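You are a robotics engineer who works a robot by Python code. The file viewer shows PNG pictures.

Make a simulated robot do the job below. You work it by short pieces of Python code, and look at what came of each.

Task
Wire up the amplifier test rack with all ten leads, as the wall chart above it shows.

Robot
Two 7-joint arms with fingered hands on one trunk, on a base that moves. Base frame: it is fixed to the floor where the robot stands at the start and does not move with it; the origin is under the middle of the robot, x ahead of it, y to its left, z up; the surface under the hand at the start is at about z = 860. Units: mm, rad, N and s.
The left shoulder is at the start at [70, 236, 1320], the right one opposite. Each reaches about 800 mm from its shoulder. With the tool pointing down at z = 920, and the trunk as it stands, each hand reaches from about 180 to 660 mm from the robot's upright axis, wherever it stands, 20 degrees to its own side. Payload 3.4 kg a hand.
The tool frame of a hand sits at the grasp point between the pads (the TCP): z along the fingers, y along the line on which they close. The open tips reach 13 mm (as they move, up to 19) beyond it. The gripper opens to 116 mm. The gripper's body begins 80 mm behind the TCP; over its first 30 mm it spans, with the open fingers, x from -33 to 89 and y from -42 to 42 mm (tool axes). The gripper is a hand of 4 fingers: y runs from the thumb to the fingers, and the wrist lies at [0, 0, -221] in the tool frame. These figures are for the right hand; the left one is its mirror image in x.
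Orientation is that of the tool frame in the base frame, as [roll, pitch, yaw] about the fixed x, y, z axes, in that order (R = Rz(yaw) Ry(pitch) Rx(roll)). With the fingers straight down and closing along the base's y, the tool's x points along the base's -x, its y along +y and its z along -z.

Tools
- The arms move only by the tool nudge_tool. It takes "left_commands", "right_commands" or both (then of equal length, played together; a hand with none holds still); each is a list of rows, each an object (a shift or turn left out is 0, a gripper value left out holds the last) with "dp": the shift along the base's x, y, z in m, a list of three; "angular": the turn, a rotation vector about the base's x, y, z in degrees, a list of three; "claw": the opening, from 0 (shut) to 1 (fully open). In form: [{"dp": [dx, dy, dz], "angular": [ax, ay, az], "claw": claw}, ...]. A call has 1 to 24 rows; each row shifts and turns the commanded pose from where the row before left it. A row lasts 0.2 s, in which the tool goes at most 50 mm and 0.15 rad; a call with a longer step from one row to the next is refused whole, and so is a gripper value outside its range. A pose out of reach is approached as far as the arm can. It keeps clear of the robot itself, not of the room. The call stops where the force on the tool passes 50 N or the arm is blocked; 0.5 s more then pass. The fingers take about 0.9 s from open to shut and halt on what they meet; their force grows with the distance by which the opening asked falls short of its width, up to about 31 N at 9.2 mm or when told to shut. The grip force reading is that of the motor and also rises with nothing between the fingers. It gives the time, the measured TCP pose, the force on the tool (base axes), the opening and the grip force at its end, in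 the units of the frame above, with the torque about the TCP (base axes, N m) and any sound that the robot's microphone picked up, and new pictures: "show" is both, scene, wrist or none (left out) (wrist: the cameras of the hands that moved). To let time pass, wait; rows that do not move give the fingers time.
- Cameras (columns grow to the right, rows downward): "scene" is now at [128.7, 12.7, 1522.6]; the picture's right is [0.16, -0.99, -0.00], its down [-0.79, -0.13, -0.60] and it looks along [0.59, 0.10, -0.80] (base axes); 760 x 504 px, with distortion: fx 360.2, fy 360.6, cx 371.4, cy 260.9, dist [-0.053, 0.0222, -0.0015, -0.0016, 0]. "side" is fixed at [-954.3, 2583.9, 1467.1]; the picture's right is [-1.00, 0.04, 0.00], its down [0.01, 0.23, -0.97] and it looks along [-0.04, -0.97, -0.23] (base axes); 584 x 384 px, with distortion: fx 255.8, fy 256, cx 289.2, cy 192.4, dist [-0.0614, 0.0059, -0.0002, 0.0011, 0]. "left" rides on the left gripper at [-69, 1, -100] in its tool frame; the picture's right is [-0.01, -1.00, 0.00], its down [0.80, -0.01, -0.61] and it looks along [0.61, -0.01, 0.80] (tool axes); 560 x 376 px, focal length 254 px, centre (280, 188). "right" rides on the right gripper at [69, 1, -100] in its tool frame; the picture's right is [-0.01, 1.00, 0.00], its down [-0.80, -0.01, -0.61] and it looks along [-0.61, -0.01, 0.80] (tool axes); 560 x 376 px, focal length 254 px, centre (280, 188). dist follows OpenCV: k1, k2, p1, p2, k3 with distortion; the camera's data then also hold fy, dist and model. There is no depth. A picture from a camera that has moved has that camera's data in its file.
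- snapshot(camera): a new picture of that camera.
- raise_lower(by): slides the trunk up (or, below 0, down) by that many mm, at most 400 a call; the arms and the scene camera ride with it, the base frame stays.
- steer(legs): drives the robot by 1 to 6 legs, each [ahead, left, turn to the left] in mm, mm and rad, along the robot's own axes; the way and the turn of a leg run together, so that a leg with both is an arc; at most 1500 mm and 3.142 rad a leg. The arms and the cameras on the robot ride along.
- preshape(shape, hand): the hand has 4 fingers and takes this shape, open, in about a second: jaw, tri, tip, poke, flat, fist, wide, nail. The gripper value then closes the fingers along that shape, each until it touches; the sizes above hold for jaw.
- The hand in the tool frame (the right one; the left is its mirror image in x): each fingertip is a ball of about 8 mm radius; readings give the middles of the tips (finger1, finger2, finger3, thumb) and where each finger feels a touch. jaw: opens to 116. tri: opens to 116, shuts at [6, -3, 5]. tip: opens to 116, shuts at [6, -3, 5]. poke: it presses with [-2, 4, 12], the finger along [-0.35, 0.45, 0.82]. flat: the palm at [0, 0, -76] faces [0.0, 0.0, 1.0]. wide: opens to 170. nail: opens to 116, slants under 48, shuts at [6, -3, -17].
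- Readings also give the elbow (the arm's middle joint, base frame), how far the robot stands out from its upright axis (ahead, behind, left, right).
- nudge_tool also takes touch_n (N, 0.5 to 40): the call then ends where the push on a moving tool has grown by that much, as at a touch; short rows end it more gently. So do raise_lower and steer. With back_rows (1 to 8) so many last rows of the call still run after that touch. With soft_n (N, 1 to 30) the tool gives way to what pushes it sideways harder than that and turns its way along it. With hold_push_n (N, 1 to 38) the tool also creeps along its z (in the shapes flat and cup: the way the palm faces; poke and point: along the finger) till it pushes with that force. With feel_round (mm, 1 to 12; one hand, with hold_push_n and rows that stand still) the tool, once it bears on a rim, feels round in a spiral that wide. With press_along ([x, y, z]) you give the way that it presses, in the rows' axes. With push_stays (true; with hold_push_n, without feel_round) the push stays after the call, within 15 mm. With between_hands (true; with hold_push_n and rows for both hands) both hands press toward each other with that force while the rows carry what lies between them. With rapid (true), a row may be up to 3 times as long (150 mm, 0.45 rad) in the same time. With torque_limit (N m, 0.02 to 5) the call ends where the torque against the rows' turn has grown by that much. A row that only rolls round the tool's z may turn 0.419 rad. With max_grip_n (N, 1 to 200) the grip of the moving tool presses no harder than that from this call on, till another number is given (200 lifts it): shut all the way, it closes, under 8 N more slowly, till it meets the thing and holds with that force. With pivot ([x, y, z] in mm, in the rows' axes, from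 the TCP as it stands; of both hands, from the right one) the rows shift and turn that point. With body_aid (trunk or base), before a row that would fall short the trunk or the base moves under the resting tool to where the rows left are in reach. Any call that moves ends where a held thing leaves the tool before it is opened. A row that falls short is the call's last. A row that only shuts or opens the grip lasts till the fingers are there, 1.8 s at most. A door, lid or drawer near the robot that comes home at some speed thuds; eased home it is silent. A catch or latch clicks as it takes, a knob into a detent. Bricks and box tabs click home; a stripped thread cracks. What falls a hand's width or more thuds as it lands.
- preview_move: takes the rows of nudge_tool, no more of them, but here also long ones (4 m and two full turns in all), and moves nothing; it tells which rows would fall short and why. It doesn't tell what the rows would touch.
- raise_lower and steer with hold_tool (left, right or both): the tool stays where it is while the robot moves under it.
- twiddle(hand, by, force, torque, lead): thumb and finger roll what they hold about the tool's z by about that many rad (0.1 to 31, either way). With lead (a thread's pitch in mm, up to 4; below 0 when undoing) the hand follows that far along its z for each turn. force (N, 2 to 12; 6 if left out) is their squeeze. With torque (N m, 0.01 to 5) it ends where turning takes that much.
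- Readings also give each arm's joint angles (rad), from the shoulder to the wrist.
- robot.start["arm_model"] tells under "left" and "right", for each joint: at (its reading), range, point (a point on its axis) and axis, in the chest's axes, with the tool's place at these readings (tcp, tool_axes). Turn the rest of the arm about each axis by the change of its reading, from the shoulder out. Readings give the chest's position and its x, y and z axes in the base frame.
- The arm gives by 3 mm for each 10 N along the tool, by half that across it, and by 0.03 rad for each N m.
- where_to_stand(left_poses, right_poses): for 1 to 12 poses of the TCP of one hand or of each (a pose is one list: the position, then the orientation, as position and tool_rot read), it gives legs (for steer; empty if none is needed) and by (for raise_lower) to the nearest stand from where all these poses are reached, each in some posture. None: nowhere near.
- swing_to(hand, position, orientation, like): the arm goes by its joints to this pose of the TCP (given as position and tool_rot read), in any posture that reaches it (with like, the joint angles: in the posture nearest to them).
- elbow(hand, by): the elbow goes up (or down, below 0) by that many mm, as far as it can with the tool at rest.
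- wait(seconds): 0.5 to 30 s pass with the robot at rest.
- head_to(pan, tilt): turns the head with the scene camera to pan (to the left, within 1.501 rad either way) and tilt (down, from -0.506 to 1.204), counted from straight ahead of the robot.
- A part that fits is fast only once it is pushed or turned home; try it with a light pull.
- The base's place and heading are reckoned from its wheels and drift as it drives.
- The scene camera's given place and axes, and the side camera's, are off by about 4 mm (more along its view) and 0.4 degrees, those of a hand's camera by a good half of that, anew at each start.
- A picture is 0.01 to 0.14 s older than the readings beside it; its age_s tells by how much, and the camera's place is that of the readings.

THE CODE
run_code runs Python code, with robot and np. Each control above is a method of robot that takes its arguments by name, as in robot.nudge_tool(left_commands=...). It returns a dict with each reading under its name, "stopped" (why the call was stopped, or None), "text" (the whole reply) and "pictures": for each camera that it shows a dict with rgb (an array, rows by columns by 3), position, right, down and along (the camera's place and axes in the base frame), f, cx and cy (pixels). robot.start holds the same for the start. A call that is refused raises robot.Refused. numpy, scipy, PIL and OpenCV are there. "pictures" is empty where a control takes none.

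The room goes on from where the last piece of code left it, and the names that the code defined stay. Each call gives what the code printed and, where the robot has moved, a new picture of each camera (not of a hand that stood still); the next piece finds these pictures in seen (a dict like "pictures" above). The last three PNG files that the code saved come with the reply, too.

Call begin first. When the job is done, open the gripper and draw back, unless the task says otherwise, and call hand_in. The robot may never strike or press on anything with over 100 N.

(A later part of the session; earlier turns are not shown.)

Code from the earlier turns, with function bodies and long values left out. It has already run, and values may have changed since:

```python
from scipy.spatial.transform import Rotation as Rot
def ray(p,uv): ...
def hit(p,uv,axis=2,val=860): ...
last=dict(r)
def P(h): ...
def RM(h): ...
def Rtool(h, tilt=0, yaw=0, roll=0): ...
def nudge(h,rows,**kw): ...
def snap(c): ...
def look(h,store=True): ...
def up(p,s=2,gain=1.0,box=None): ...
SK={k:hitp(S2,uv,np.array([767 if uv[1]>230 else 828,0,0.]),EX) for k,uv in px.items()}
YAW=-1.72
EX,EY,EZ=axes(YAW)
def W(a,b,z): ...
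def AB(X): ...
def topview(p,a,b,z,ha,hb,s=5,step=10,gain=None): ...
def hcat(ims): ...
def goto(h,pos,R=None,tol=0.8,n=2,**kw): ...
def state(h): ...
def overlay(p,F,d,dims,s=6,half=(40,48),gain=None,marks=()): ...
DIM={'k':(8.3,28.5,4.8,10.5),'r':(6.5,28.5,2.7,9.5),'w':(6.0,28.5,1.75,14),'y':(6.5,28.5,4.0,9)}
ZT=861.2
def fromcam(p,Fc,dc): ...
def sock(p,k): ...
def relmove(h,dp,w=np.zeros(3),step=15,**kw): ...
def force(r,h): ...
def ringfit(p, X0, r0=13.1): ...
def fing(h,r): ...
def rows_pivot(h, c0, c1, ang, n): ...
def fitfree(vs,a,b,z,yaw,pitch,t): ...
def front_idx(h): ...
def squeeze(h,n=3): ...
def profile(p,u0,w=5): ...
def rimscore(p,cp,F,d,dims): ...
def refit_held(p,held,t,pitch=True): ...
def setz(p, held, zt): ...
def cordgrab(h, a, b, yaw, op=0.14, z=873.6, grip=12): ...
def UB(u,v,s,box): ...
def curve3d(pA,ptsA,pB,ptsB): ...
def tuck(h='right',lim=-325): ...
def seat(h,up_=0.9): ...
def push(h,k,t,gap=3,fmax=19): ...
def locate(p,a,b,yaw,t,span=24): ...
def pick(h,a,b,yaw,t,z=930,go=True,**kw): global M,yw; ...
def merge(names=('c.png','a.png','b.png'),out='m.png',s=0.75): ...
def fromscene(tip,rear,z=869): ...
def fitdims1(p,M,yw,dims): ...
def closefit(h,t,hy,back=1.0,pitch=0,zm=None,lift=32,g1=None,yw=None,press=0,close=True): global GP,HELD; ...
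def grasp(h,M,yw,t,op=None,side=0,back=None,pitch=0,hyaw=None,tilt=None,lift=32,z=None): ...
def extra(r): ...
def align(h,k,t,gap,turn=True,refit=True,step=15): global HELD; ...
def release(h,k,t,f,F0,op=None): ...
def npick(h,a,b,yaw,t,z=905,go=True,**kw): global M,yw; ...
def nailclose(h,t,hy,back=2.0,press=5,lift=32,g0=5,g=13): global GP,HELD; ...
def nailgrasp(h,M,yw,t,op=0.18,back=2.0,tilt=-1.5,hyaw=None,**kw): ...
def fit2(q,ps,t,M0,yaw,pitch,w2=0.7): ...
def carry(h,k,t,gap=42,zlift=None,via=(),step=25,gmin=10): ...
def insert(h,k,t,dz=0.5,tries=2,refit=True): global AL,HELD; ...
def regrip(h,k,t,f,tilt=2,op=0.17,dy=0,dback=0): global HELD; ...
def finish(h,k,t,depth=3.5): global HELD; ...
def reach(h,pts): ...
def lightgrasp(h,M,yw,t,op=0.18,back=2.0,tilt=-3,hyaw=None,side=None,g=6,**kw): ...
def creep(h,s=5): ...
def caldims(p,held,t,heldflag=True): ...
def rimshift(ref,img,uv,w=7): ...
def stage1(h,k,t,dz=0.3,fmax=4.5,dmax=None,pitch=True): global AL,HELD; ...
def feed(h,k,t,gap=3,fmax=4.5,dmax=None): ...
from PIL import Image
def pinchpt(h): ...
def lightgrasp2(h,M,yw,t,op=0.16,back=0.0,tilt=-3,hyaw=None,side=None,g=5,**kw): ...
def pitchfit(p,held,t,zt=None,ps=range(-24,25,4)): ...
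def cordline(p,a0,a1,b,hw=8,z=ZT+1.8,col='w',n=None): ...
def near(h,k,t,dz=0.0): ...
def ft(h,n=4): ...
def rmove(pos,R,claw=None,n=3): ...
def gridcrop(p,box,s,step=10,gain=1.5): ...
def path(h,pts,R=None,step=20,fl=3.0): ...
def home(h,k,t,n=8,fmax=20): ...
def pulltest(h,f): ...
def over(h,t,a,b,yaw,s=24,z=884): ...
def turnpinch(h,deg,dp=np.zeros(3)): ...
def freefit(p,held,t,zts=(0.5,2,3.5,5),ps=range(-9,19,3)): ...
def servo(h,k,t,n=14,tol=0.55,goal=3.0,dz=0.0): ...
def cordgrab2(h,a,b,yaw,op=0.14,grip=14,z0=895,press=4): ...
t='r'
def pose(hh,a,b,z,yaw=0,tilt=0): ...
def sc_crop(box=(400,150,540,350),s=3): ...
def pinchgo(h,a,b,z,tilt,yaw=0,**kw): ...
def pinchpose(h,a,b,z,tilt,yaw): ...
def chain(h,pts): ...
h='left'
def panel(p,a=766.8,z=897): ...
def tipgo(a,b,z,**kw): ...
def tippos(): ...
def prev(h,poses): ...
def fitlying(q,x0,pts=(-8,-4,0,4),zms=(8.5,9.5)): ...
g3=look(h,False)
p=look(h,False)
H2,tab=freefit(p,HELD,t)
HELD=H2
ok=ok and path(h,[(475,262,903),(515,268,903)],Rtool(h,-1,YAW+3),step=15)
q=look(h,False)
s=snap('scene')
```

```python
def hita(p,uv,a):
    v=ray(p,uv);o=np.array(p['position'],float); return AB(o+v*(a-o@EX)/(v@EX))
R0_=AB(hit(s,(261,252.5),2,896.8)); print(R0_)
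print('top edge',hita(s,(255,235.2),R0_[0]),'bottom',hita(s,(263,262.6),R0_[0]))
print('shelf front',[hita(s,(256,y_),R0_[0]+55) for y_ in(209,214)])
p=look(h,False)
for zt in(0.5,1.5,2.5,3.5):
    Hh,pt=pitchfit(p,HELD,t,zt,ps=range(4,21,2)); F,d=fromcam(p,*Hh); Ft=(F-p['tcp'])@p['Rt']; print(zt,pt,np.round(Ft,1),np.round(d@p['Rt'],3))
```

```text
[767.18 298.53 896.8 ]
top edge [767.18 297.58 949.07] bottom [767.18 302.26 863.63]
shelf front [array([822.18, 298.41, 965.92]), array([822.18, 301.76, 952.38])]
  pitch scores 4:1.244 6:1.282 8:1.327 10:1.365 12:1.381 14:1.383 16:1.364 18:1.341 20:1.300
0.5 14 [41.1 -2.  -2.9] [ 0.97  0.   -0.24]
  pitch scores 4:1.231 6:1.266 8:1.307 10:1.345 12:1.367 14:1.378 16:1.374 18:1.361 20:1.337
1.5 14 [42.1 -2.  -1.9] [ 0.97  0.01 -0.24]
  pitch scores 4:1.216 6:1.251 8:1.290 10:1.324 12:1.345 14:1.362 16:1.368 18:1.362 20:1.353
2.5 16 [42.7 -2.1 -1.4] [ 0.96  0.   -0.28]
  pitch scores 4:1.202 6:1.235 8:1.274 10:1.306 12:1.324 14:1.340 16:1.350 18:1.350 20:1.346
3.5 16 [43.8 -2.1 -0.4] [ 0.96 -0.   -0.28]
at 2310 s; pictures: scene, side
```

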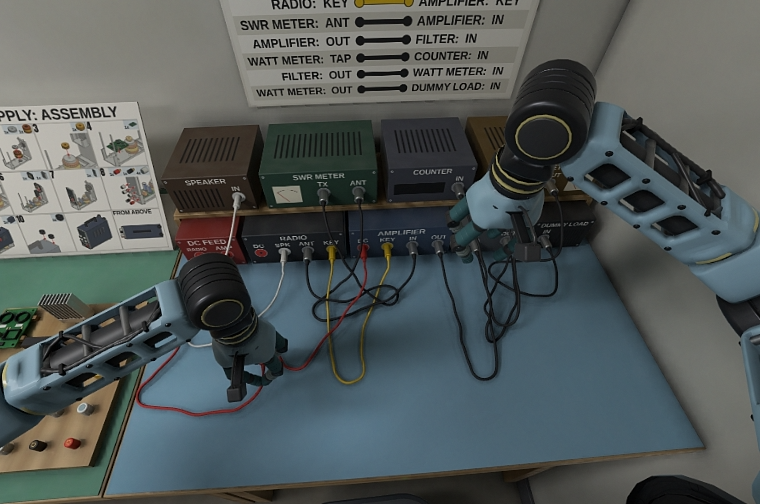

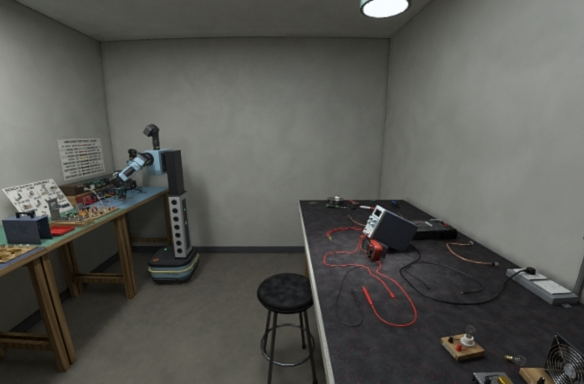

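```python
HELD,_=pitchfit(p,HELD,t,0.7,ps=[13])
k='RADIO_DC'; SK[k]=W(767.1,299.5,896.8)
Rr=Rtool(h,-10,YAW)
ok=path(h,[(540,275,930),(600,290,932),(655,298,925),(680,299,908)],Rr,step=15)
goto(h,P(h).copy(),Rr); state(h); squeeze(h,1)
p=look(h,False); F,d=fromcam(p,*HELD); print(AB(F+DIM[t][3]*d-SK[k]),AB(d))
hcat([overlay(p,F,d,DIM[t],5),up(p,3,1.5,(190,130,370,330))]).save('a.png')
```

```text
pitch scores 13:1.383
left ab [680.22 298.05 908.3 ] rotErr [ 0.27  9.91 -0.09] F [-0.2  0.  -0.2] w 0.0 g 30.4 elb [461.6, 431.2, 1136.8] 
left ab [680.42 298.06 908.4 ] rotErr [ 0.34 10.08 -0.09] F [ 0.   0.  -0.5] w 0.0 g 30.7 elb [463.2, 430.3, 1138.8] 
  front gap 21.2 mid 1.2 z 4.5 | rear gap 7.9 | contacts [18.   6.5  3.5 18.8 -5.6  3.7] 1
[-39.    -1.85   6.22] [ 1.   -0.01  0.05]
at 2318 s; pictures: scene, left, side, a.png
```

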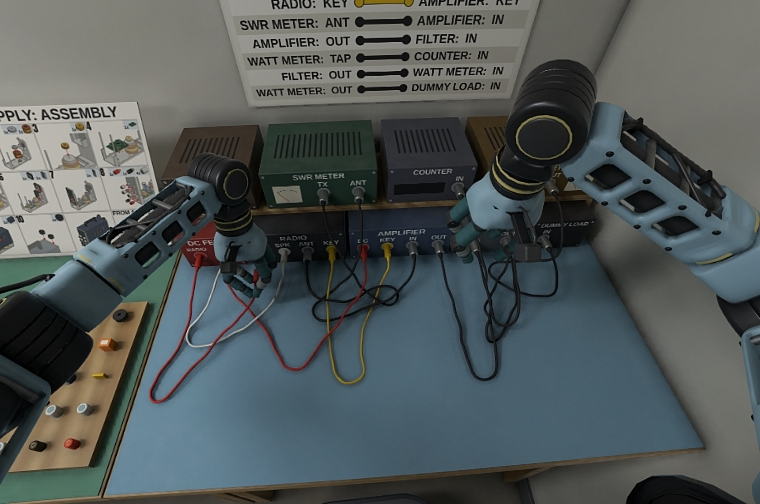

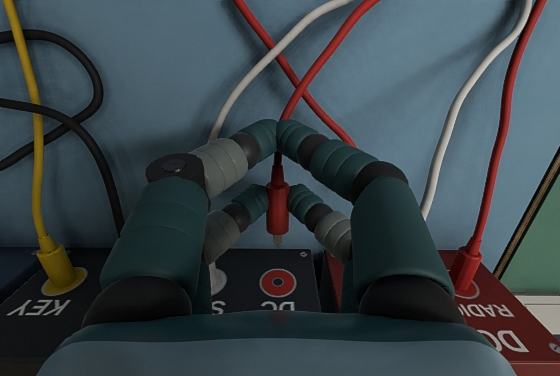

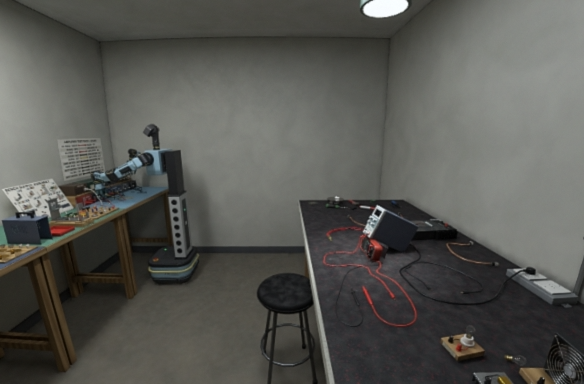

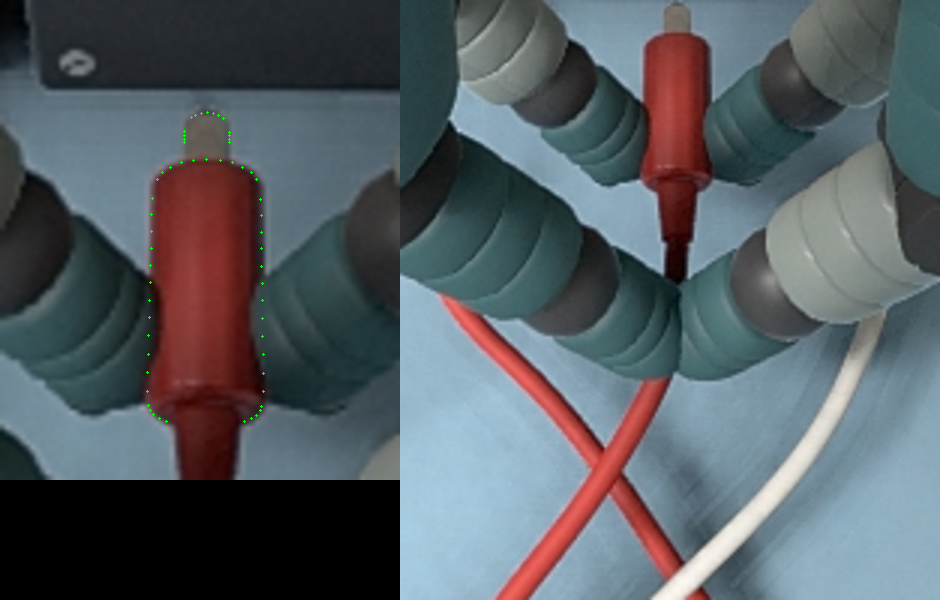

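```python
align(h,k,t,22,turn=False,refit=False); state(h)
align(h,k,t,12,turn=False,refit=False); state(h)
align(h,k,t,4,turn=False,refit=False); nudge(h,[{},{},{}]); state(h)
p=look(h,False); F,d=fromcam(p,*HELD); S,r_,lo=ringfit(p,SK[k]); print(AB(F+DIM[t][3]*d-S),r_,lo,AB(S))
hcat([overlay(p,F,d,DIM[t],5),up(p,5,1.5,(220,180,340,300))]).save('a.png')
```

```text
align [-38.7  -0.4   6.1] [-1.6  0.5]  [0. 0.]
left ab [695.42 298.2  902.  ] rotErr [ 0.34 10.19 -0.09] F [0.1 0.1 0.7] w 0.0 g 31.1 elb [472.5, 412.4, 1141.4] 
  align [-22.4   0.7   0.6] [-0.7 -0.1]  [0. 0.]
left ab [708.11 298.77 901.3 ] rotErr [ 0.34 10.08 -0.09] F [-0.5  0.1 -0.6] w 0.0 g 31.6 elb [475.9, 399.9, 1150.3] 
  align [-11.3  -0.3  -0.2] [-0.3  0.8]  [0. 0.]
left ab [716.1  299.21 901.7 ] rotErr [ 0.34 10.08 -0.09] F [ 0.1  0.3 -0.4] w 0.0 g 30.5 elb [479.1, 391.5, 1153.2] 
[-5.22  0.93  1.67] 13.03005798853954 0.1715147401636854 [767.1  298.82 893.3 ]
at 2323 s; pictures: scene, left, side, a.png
```

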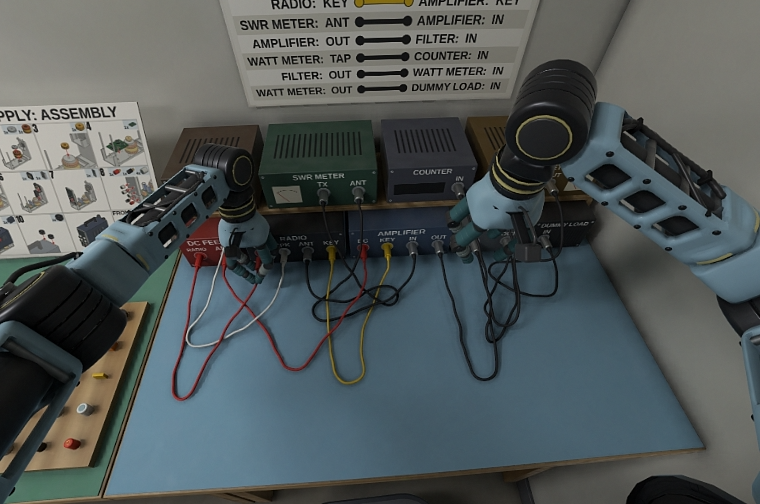

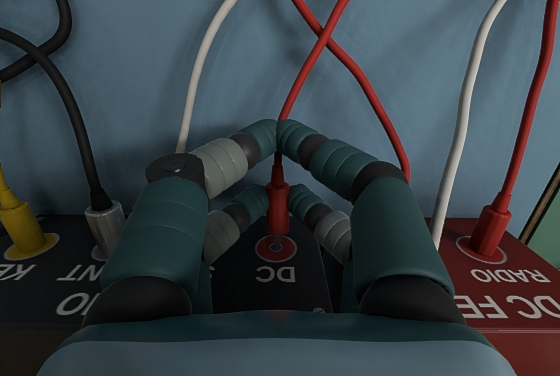

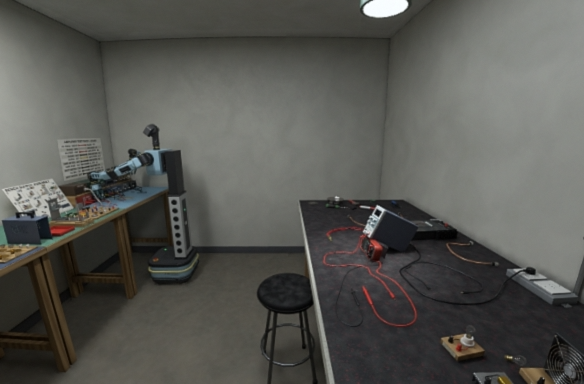

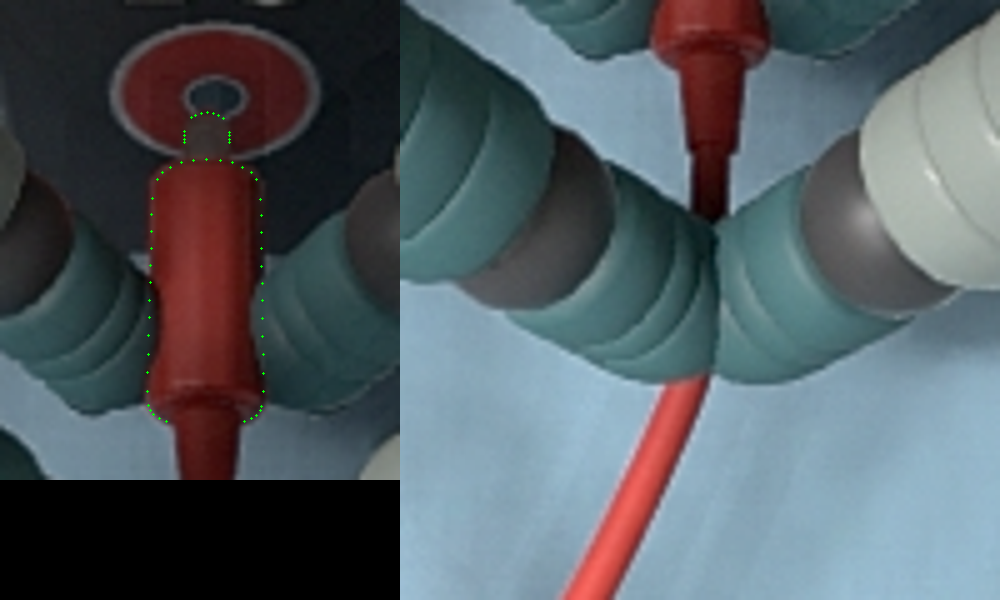

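```python
res,q,S=servo(h,k,t,n=10,goal=2.6); print(res); state(h)
F,d=fromcam(q,*HELD)
hcat([overlay(q,F,d,DIM[t],5),up(q,6,1.6,(230,190,330,280))]).save('a.png')
```

```text
servo [-5.2  0.9  1.7] [-0.5  0.   0. ]
  servo [-3.5 -0.5 -0.7] [-0.9 -0.1 -0.1]
  servo [-4.8  0.9  0.5] [0.2 0.3 0.1]
  servo [-4.3  0.2 -0.5] [-0.4 -0.1 -0.3]
  servo [-2.  -0.3 -1.1] [-0.2 -0.  -0.5]
  servo [-1.8  0.3 -0.4] [-0.6  0.  -0.4]
  servo [ 0.8 -0.2  0.1] [-0.6  0.1 -0.4]
  servo [ 1.2  0.2 -0.2] [-1.8 -0.6 -0.9]
  servo [ 2.3  0.3 -0.5] [-3.1 -0.7 -1.4]
  servo [2.  0.5 0.4] [-4.6 -1.3 -0.9]
n
left ab [723.91 298.94 901.5 ] rotErr [ 0.34 10.19 -0.09] F [-6.2 -0.7 -2.5] w 0.0 g 31.0 elb [484.9, 377.1, 1160.6]
at 2335 s; pictures: scene, left, side, a.png
```

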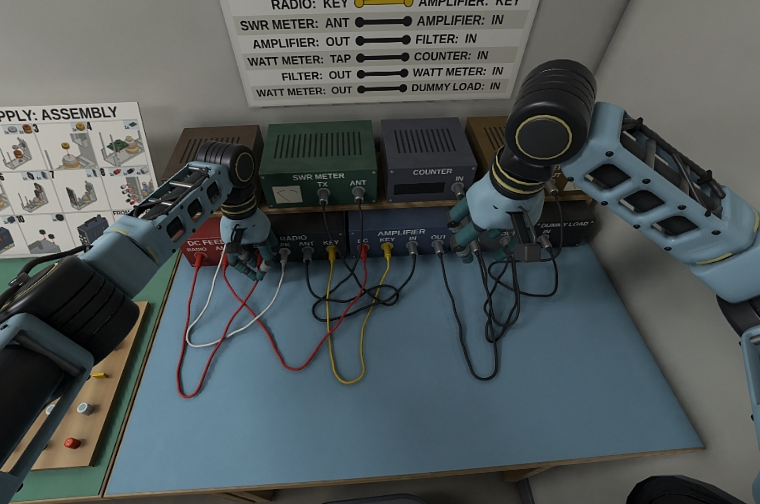

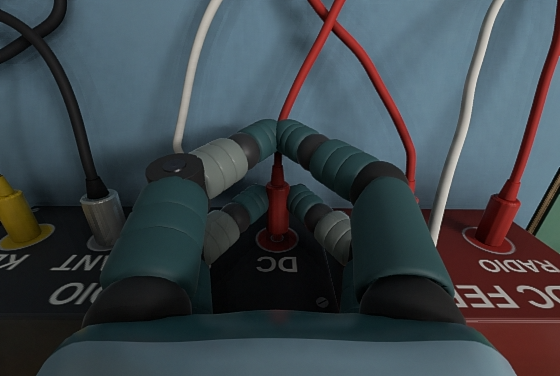

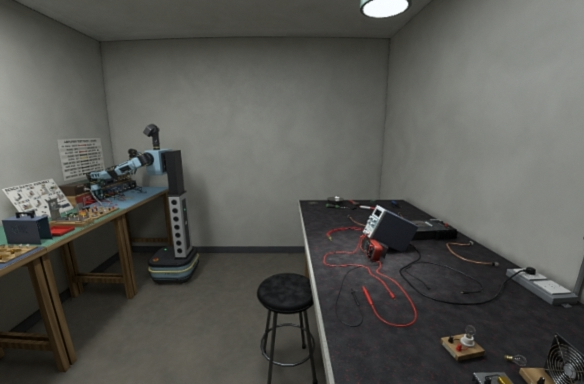

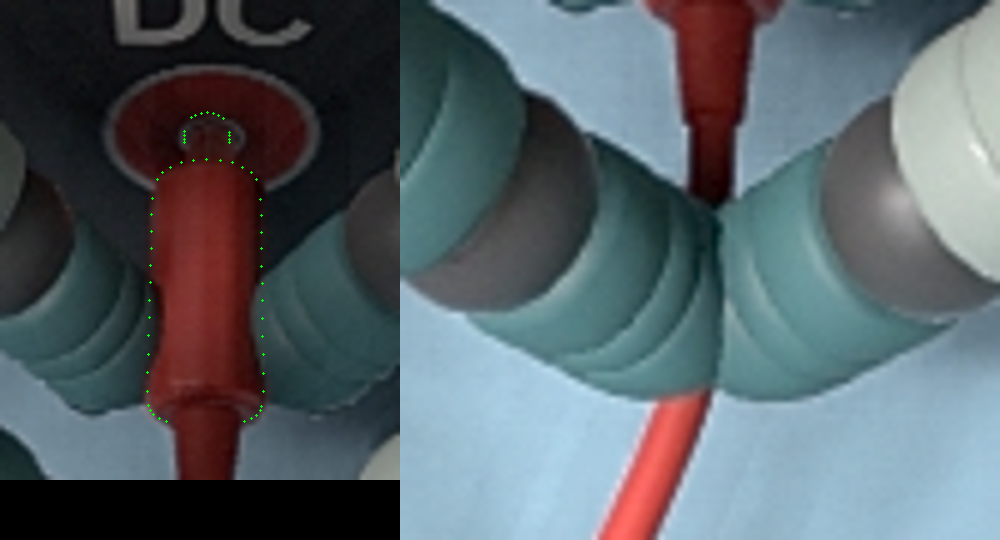

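```python
relmove(h,-0.3*EY-0.7*EZ); nudge(h,[{},{},{}]); state(h); print(last[h+'_touch'])
sn,f=home(h,k,t,n=10,fmax=19)
print(sn,f); state(h); print(last[h+'_touch'])
q=look(h,False); hcat([overlay(q,*fromcam(q,*HELD),DIM[t],5),up(q,2,1.6,(150,20,410,260))]).save('a.png')
```

```text
left ab [723.43 298.52 899.7 ] rotErr [ 0.34 10.08 -0.09] F [-3.1 -1.2 -0.1] w 0.0 g 31.5 elb [482.0, 378.9, 1156.3] 
[None, [18.5, 5.8, 4.0], [19.1, -6.2, 4.1], None]
   [724.6 298.9 900.1] [-6.3 -0.4 -0.9] [0.01 0.   0.01]
   [724.9 298.9 899.7] [-8.1 -0.4 -0.7] [-0.02  0.    0.  ]
   [725.4 298.1 899.8] [-11.2  -1.   -0.9] [-0.03  0.03 -0.04]
   [725.9 298.2 900.2] [-14.1  -1.3  -1.4] [-0.01  0.03 -0.03]
   [726.1 298.7 900.4] [-17.1  -0.1  -1.5] [-0.03  0.03 -0.02]
   [726.6 298.7 900.7] [-19.4  -0.9  -1.2] [-0.03  0.08 -0.01]
False 19.432151188592904
left ab [726.62 298.72 900.7 ] rotErr [ 0.12 10.54 -0.13] F [-20.2  -1.   -1.1] w 0.0 g 30.7 elb [484.8, 361.3, 1161.6] 
[None, [18.6, 6.4, 3.9], [18.3, -5.8, 3.9], None]
at 2341 s; pictures: scene, left, side, a.png
```

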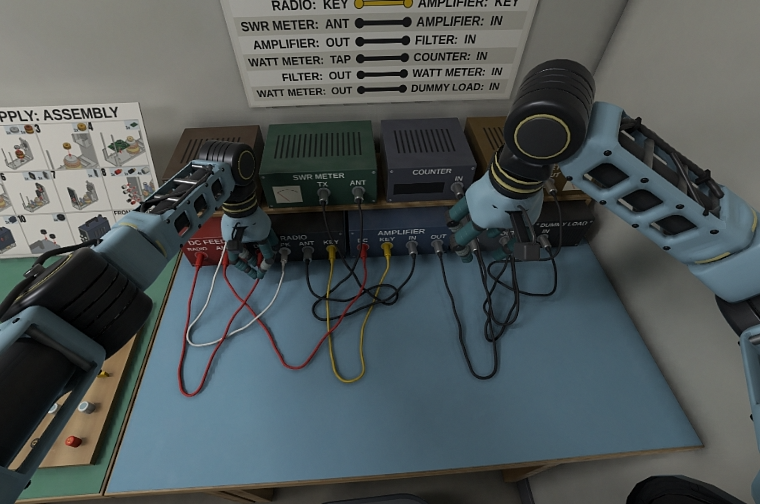

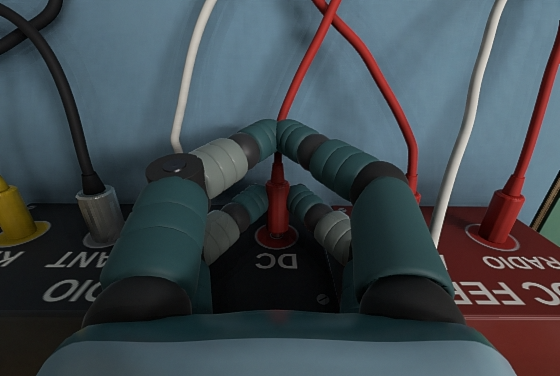

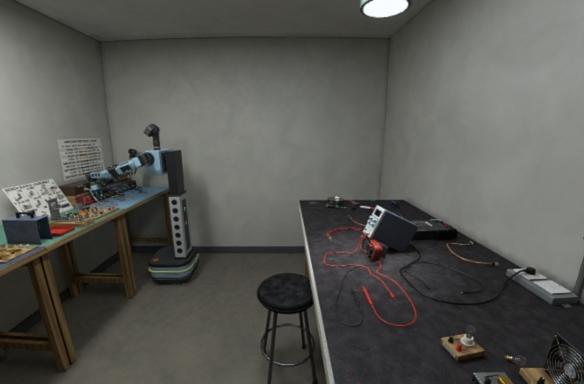

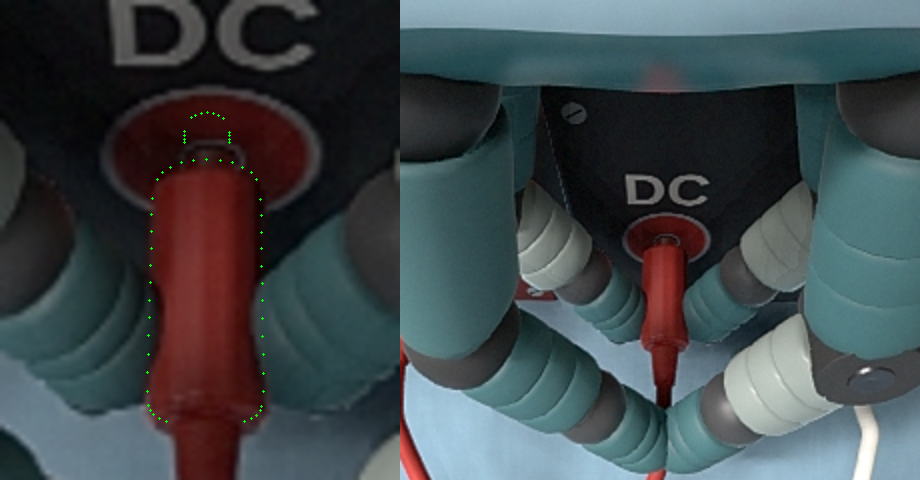

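```python
def meanF(h,n=4):
    r=nudge(h,[{}]*n); Fm=force(r,h); print('  F',np.round(Fm,1),'T',np.round(r[h+'_torque'],2),'ab',np.round(AB(P(h)),1)); return Fm
relmove(h,-5.0*EX,step=2); meanF(h)
q=look(h,False); Hh,pt=pitchfit(q,HELD,t,0.7,ps=range(9,20,2)); F,d=fromcam(q,*Hh); S=ringfit(q,SK[k])[0]
print(np.round((F-q['tcp'])@q['Rt'],1),'tip-S',np.round(AB(F+DIM[t][3]*d-S),1),'d',np.round(AB(d),3))
def pivot_turn(h,piv,w,dp=np.zeros(3)):
    p0=P(h); p1=piv+Rot.from_rotvec(w).apply(p0-piv); relmove(h,p1-p0+dp,w,step=1.0)
pivot_turn(h,SK[k],EY*np.radians(3.0),-0.3*EY); meanF(h); state(h)
q2=look(h,False); Hh2,pt=pitchfit(q2,Hh,t,0.7,ps=range(9,20,2)); F,d=fromcam(q2,*Hh2); S=ringfit(q2,SK[k])[0]
print(np.round((F-q2['tcp'])@q2['Rt'],1),'tip-S',np.round(AB(F+DIM[t][3]*d-S),1),'d',np.round(AB(d),3))
hcat([overlay(q,*fromcam(q,*Hh),DIM[t],5),overlay(q2,F,d,DIM[t],5)]).save('a.png')
```

```text
F [-8.7  0.1 -0.1] T [0.01 0.02 0.01] ab [725.5 298.8 899.4]
  pitch scores 9:0.961 11:0.941 13:0.924 15:0.908 17:0.895 19:0.907
[37.8 -0.6 -1.5] tip-S [ 5.   0.9 -2. ] d [ 1.    0.02 -0.02]
  F [-10.8   0.5  -1.5] T [-0.03 -0.07  0.08] ab [726.9 298.7 901.6]
left ab [726.92 298.73 901.6 ] rotErr [ 0.4  12.83  0.14] F [-10.5   1.   -2.2] w 0.0 g 30.8 elb [492.7, 343.3, 1173.5] 
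  pitch scores 9:0.974 11:0.961 13:0.938 15:0.944 17:0.961 19:0.980
[36.2  0.5 -3.9] tip-S [5.  1.8 2.9] d [0.99 0.05 0.11]
at 2346 s; pictures: scene, side, a.png
```

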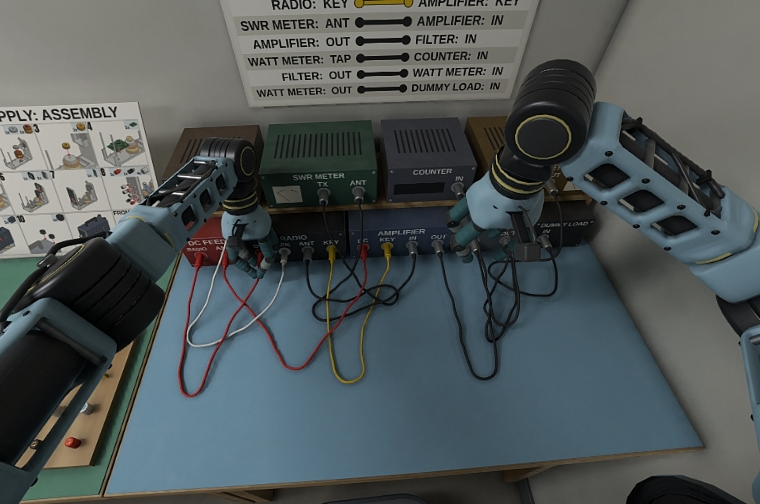

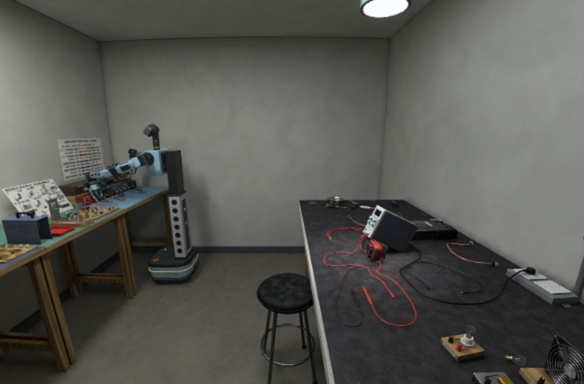

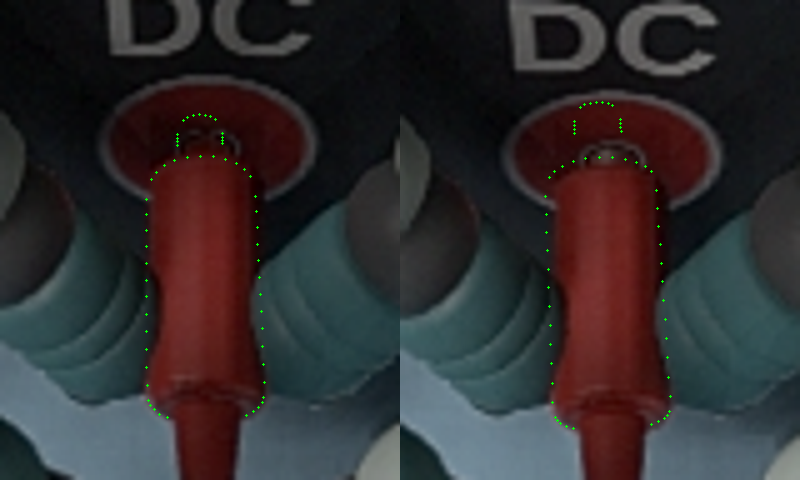

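```python
def zoom(p,box,s=10,g=2.2):
    im=Image.fromarray(np.clip(p['rgb'].astype(float)*g,0,255).astype(np.uint8)).crop(box).rotate(180)
    return im.resize((im.width*s,im.height*s),Image.BICUBIC)
hcat([zoom(x_,(250,165,306,262),8,2.3) for x_ in(p,q,q2)]).save('a.png')
s=snap('scene'); gridcrop(s,(170,130,330,300),6,step=20).save('b.png')
print(last[h+'_touch'],last[h+'_fingertips'])
```

```text
[None, [19.0, 6.0, 4.3], [18.6, -5.8, 4.1], None] [[-19.3, 5.3, 6.1], [19.4, 11.8, 4.3], [18.4, -9.4, 4.8], [-19.0, -3.2, 3.6]]
at 2346 s; pictures: a.png, b.png
```

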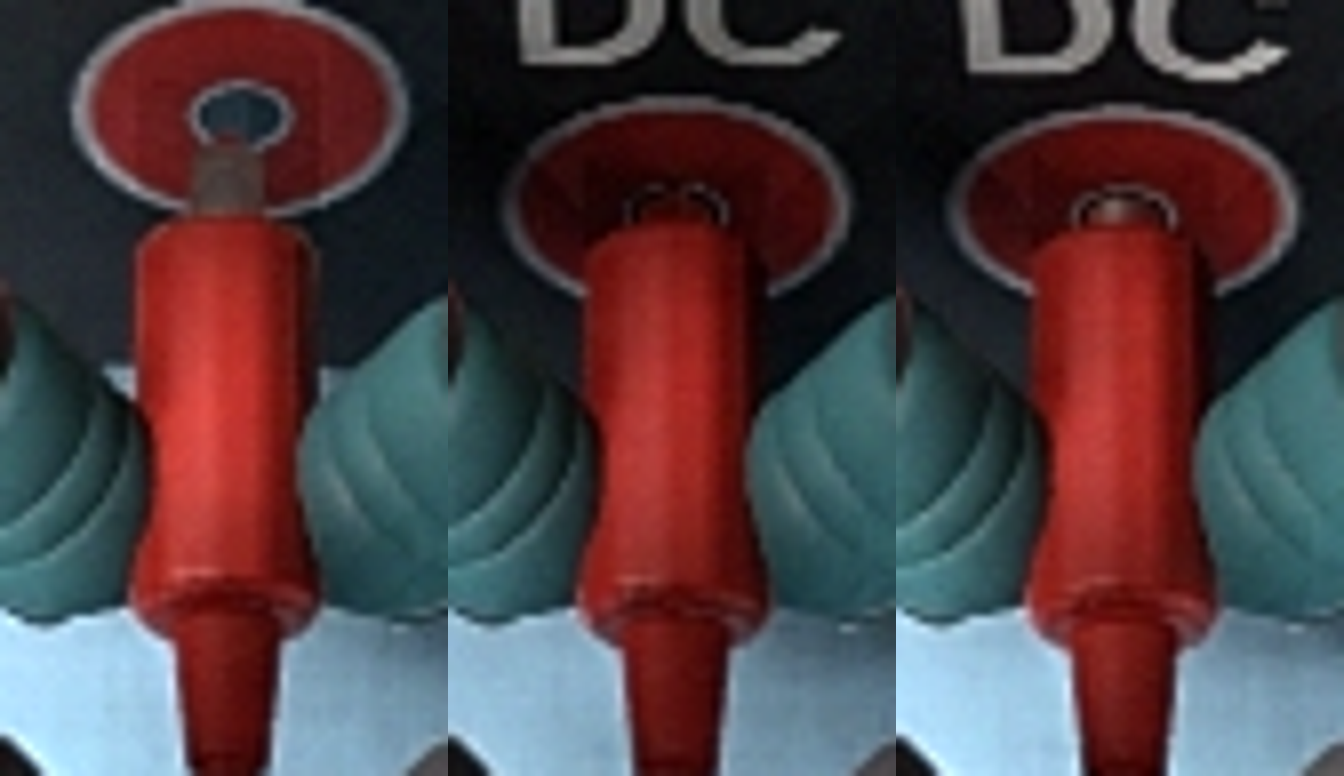

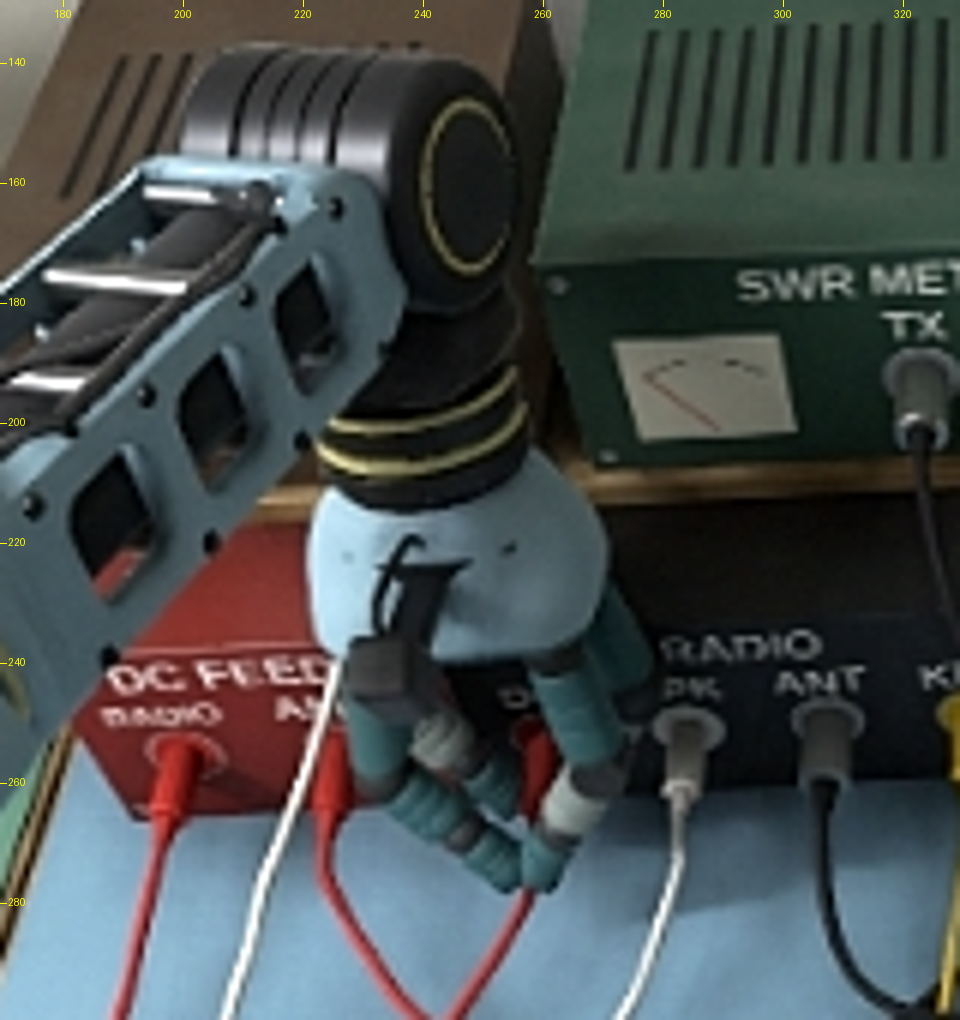

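```python
relmove(h,-3.6*EX,step=2); meanF(h,5)
for dz in(-0.7,-0.7,-0.7):
    relmove(h,dz*EZ); Fm=meanF(h,5)
    if Fm[2]>1.8: break
q=look(h,False); zoom(q,(250,165,306,262),8,2.3).save('a.png')
```

```text
F [-1.6 -0.7 -1.5] T [-0.05 -0.09  0.03] ab [725.4 299.  902. ]
  F [-2.2  0.  -0.9] T [-0.04 -0.05  0.06] ab [725.5 298.8 901.8]
  F [-2.7  0.6  0.2] T [ 0.   -0.1   0.06] ab [726.  297.1 902. ]
  F [-3.7 -0.5  0.9] T [ 0.   -0.06  0.04] ab [726.1 297.3 901.6]
at 2353 s; pictures: scene, side, a.png
```

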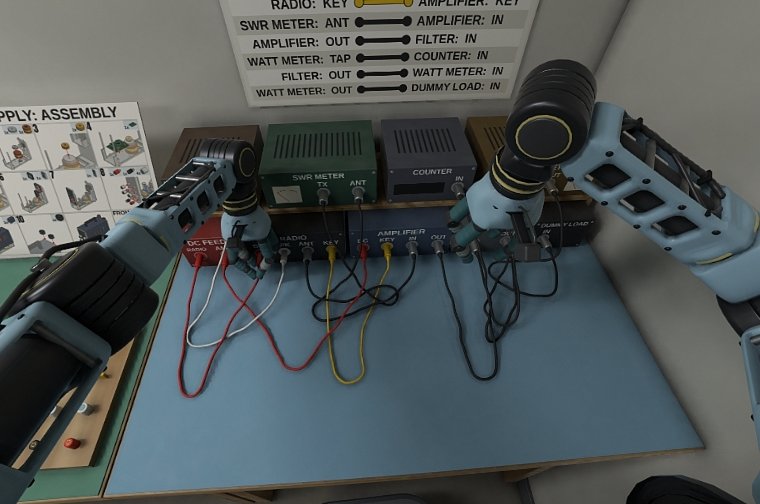

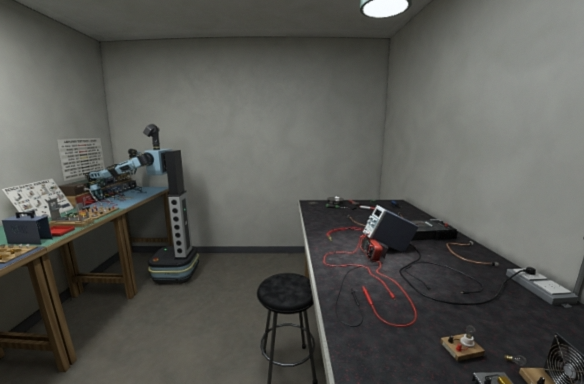

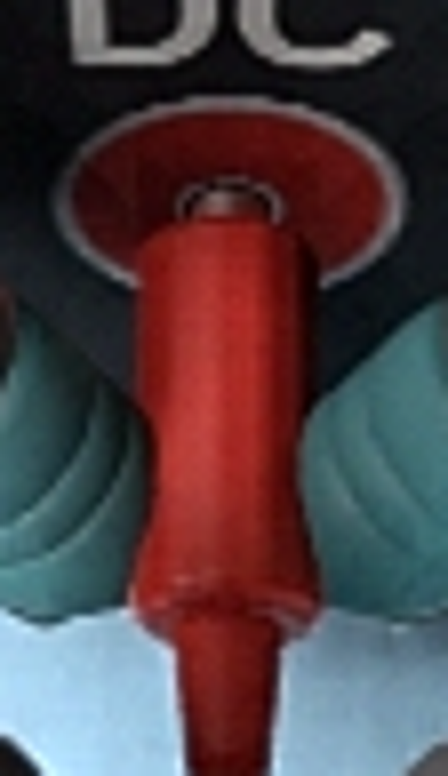

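```python
qa=look(h,False)
sn,f=home(h,k,t,n=10,fmax=19)
print(sn,f); state(h); print(last[h+'_touch'])
qb=look(h,False); hcat([zoom(x_,(250,165,306,262),8,2.3) for x_ in(qa,qb)]).save('a.png')
```

```text
[726.2 297.2 901.6] [-5.3 -0.1  0.6] [-0.01 -0.07  0.03]
   [726.1 297.9 901.6] [-9.2  0.3  0.2] [-0.07 -0.06  0.04]
   [726.4 298.  901.3] [-12.6   0.1   0.9] [-0.06 -0.12  0.  ]
   [725.8 297.4 901.2] [-17.   -0.2   0.4] [-0.04 -0.15 -0.03]
   [726.2 297.3 901. ] [-21.7   0.3   1. ] [-0.1  -0.23  0.04]
False 21.65888158435354
left ab [726.16 297.3  901.  ] rotErr [ 0.57 12.77  0.06] F [-23.9   0.7   1.6] w 0.0 g 30.6 elb [491.5, 326.4, 1183.4] 
[None, [19.3, 6.3, 3.3], [18.4, -5.5, 4.4], None]
at 2358 s; pictures: scene, side, a.png
```

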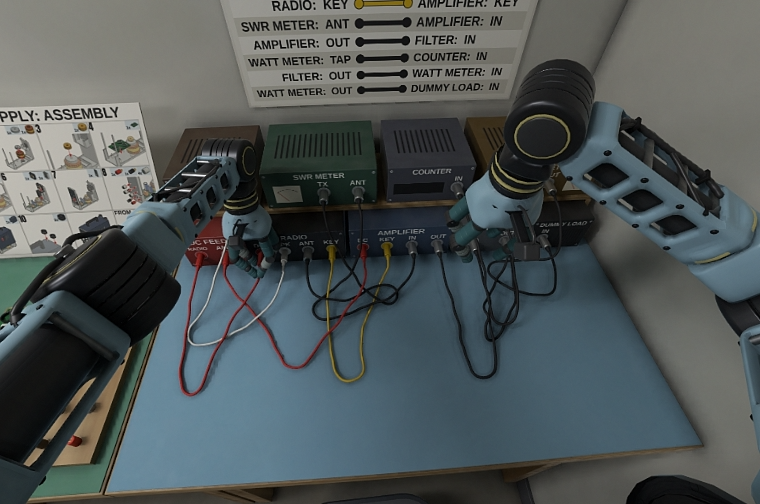

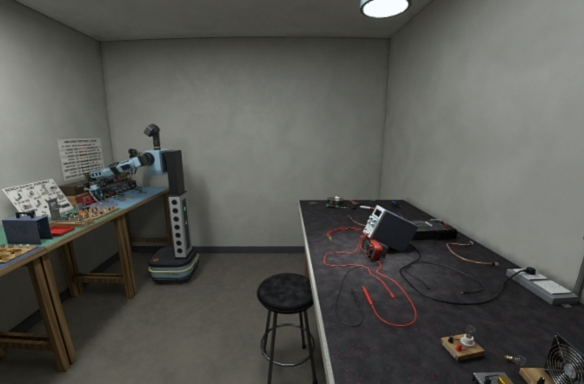

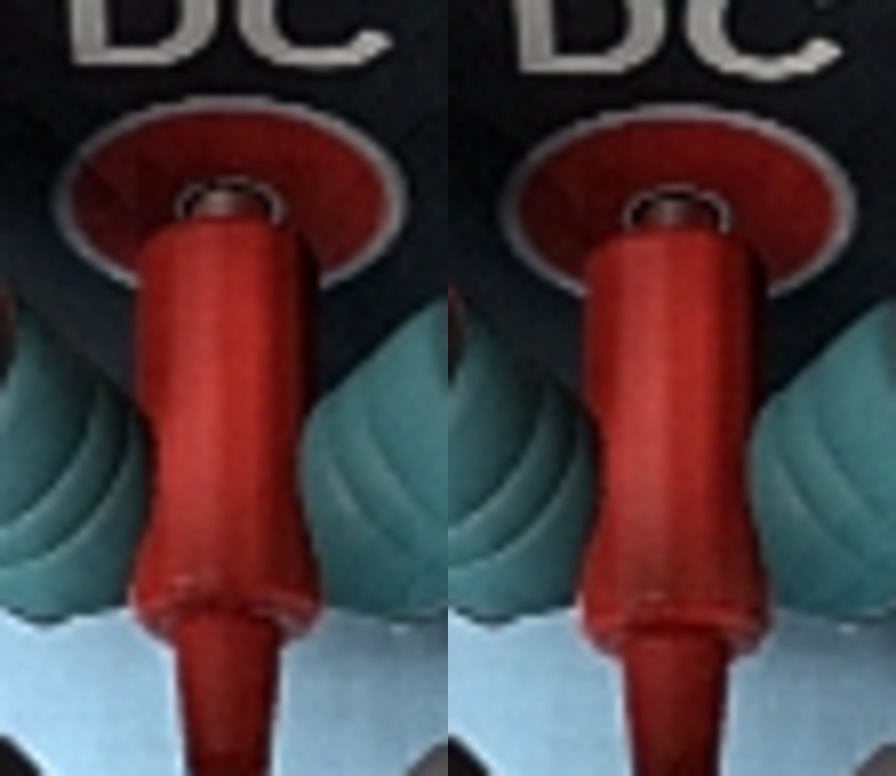

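```python
relmove(h,-6.0*EX,step=2); meanF(h,4)
def axispt(h,zt=2.6): return P(h)+RM(h)@np.array([19.,0,zt])
print(AB(axispt(h)))
r=nudge(h,[{'claw':0},{},{},{}],max_grip_n=14); state(h); meanF(h,3)
ims=[zoom(look(h,False),(250,165,306,262),6,2.3)]
for i in range(2):
    pivot_turn(h,axispt(h),-EY*np.radians(2.2),1.0*EZ); Fm=meanF(h,4); print('   axis at',np.round(AB(axispt(h)),1))
    ims.append(zoom(look(h,False),(250,165,306,262),6,2.3))
    if -Fm[0]<2.5 or abs(Fm[2])>6: break
state(h); hcat(ims).save('a.png')
```

```text
F [-4.9  0.6  0.5] T [ 0.02 -0.08  0.06] ab [726.6 298.5 901. ]
[744.61 298.55 894.33]
left ab [726.73 298.52 901.2 ] rotErr [ 0.45 12.54  0.07] F [-3.9  0.5  0.5] w 0.0 g 13.8 elb [490.3, 349.6, 1172.1] 
  F [-4.5  0.5  1.4] T [-0.04 -0.12  0.03] ab [726.7 298.5 901.2]
  F [-2.3 -1.1 -0.5] T [ 0.06 -0.04 -0.03] ab [726.3 298.8 901.4]
   axis at [744.5 298.8 895.3]
left ab [726.32 298.81 901.4 ] rotErr [ 0.41 10.71 -0.04] F [-1.9 -1.2  0.4] w 0.0 g 14.2 elb [486.5, 370.6, 1161.4]
at 2364 s; pictures: scene, side, a.png
```

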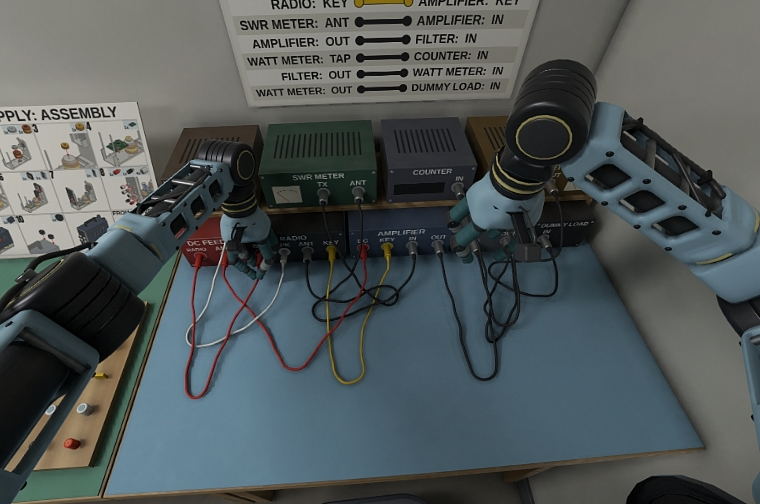

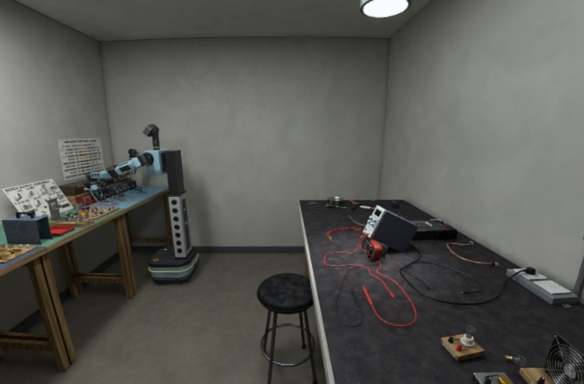

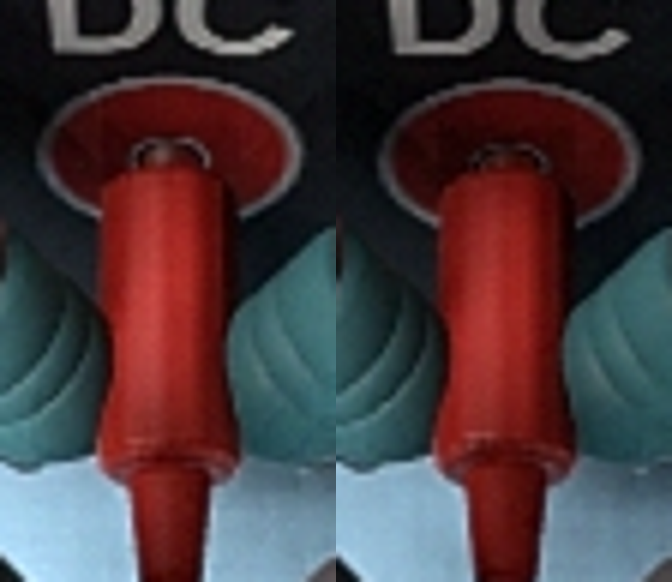

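```python
ims=[]
relmove(h,1.0*EX); Fm=meanF(h,3)
for i in range(3):
    ax=AB(axispt(h)); dz=np.clip(896.8-ax[2],-0.3,0.9); dx=np.clip((4.0+Fm[0])/2.2,-0.8,1.0)
    pivot_turn(h,axispt(h),-EY*np.radians(2.2),dz*EZ+dx*EX); Fm=meanF(h,4); print('   axis at',np.round(AB(axispt(h)),1),last[h+'_touch'])
    ims.append(zoom(look(h,False),(250,165,306,262),6,2.3))
    if abs(Fm[2])>5: break
state(h); hcat(ims).save('a.png')
```

```text
F [-3.   0.2 -0.6] T [ 0.04 -0.01  0.01] ab [726.4 298.6 901.5]
  F [-4.  -0.6 -1. ] T [0.03 0.06 0.01] ab [726.2 298.8 901.2]
   axis at [744.6 298.9 895.7] [None, [19.0, 5.6, 5.2], [19.3, -6.0, 4.1], None]
  F [-3.4 -1.1 -1.5] T [ 0.06  0.07 -0.03] ab [725.1 299.1 901.5]
   axis at [743.7 299.1 896.7] [None, [19.0, 6.0, 4.9], [17.9, -6.3, 4.8], None]
  F [-3.  -0.2 -2.2] T [ 0.04  0.13 -0.03] ab [725.6 298.9 899.4]
   axis at [744.4 298.8 895.4] [None, [18.6, 5.7, 4.6], [17.8, -5.9, 4.5], None]
left ab [725.62 298.89 899.4 ] rotErr [ 0.28  4.35 -0.15] F [-2.7  0.1 -1.1] w 0.0 g 13.6 elb [473.2, 407.7, 1149.8]
at 2372 s; pictures: scene, left, side, a.png
```

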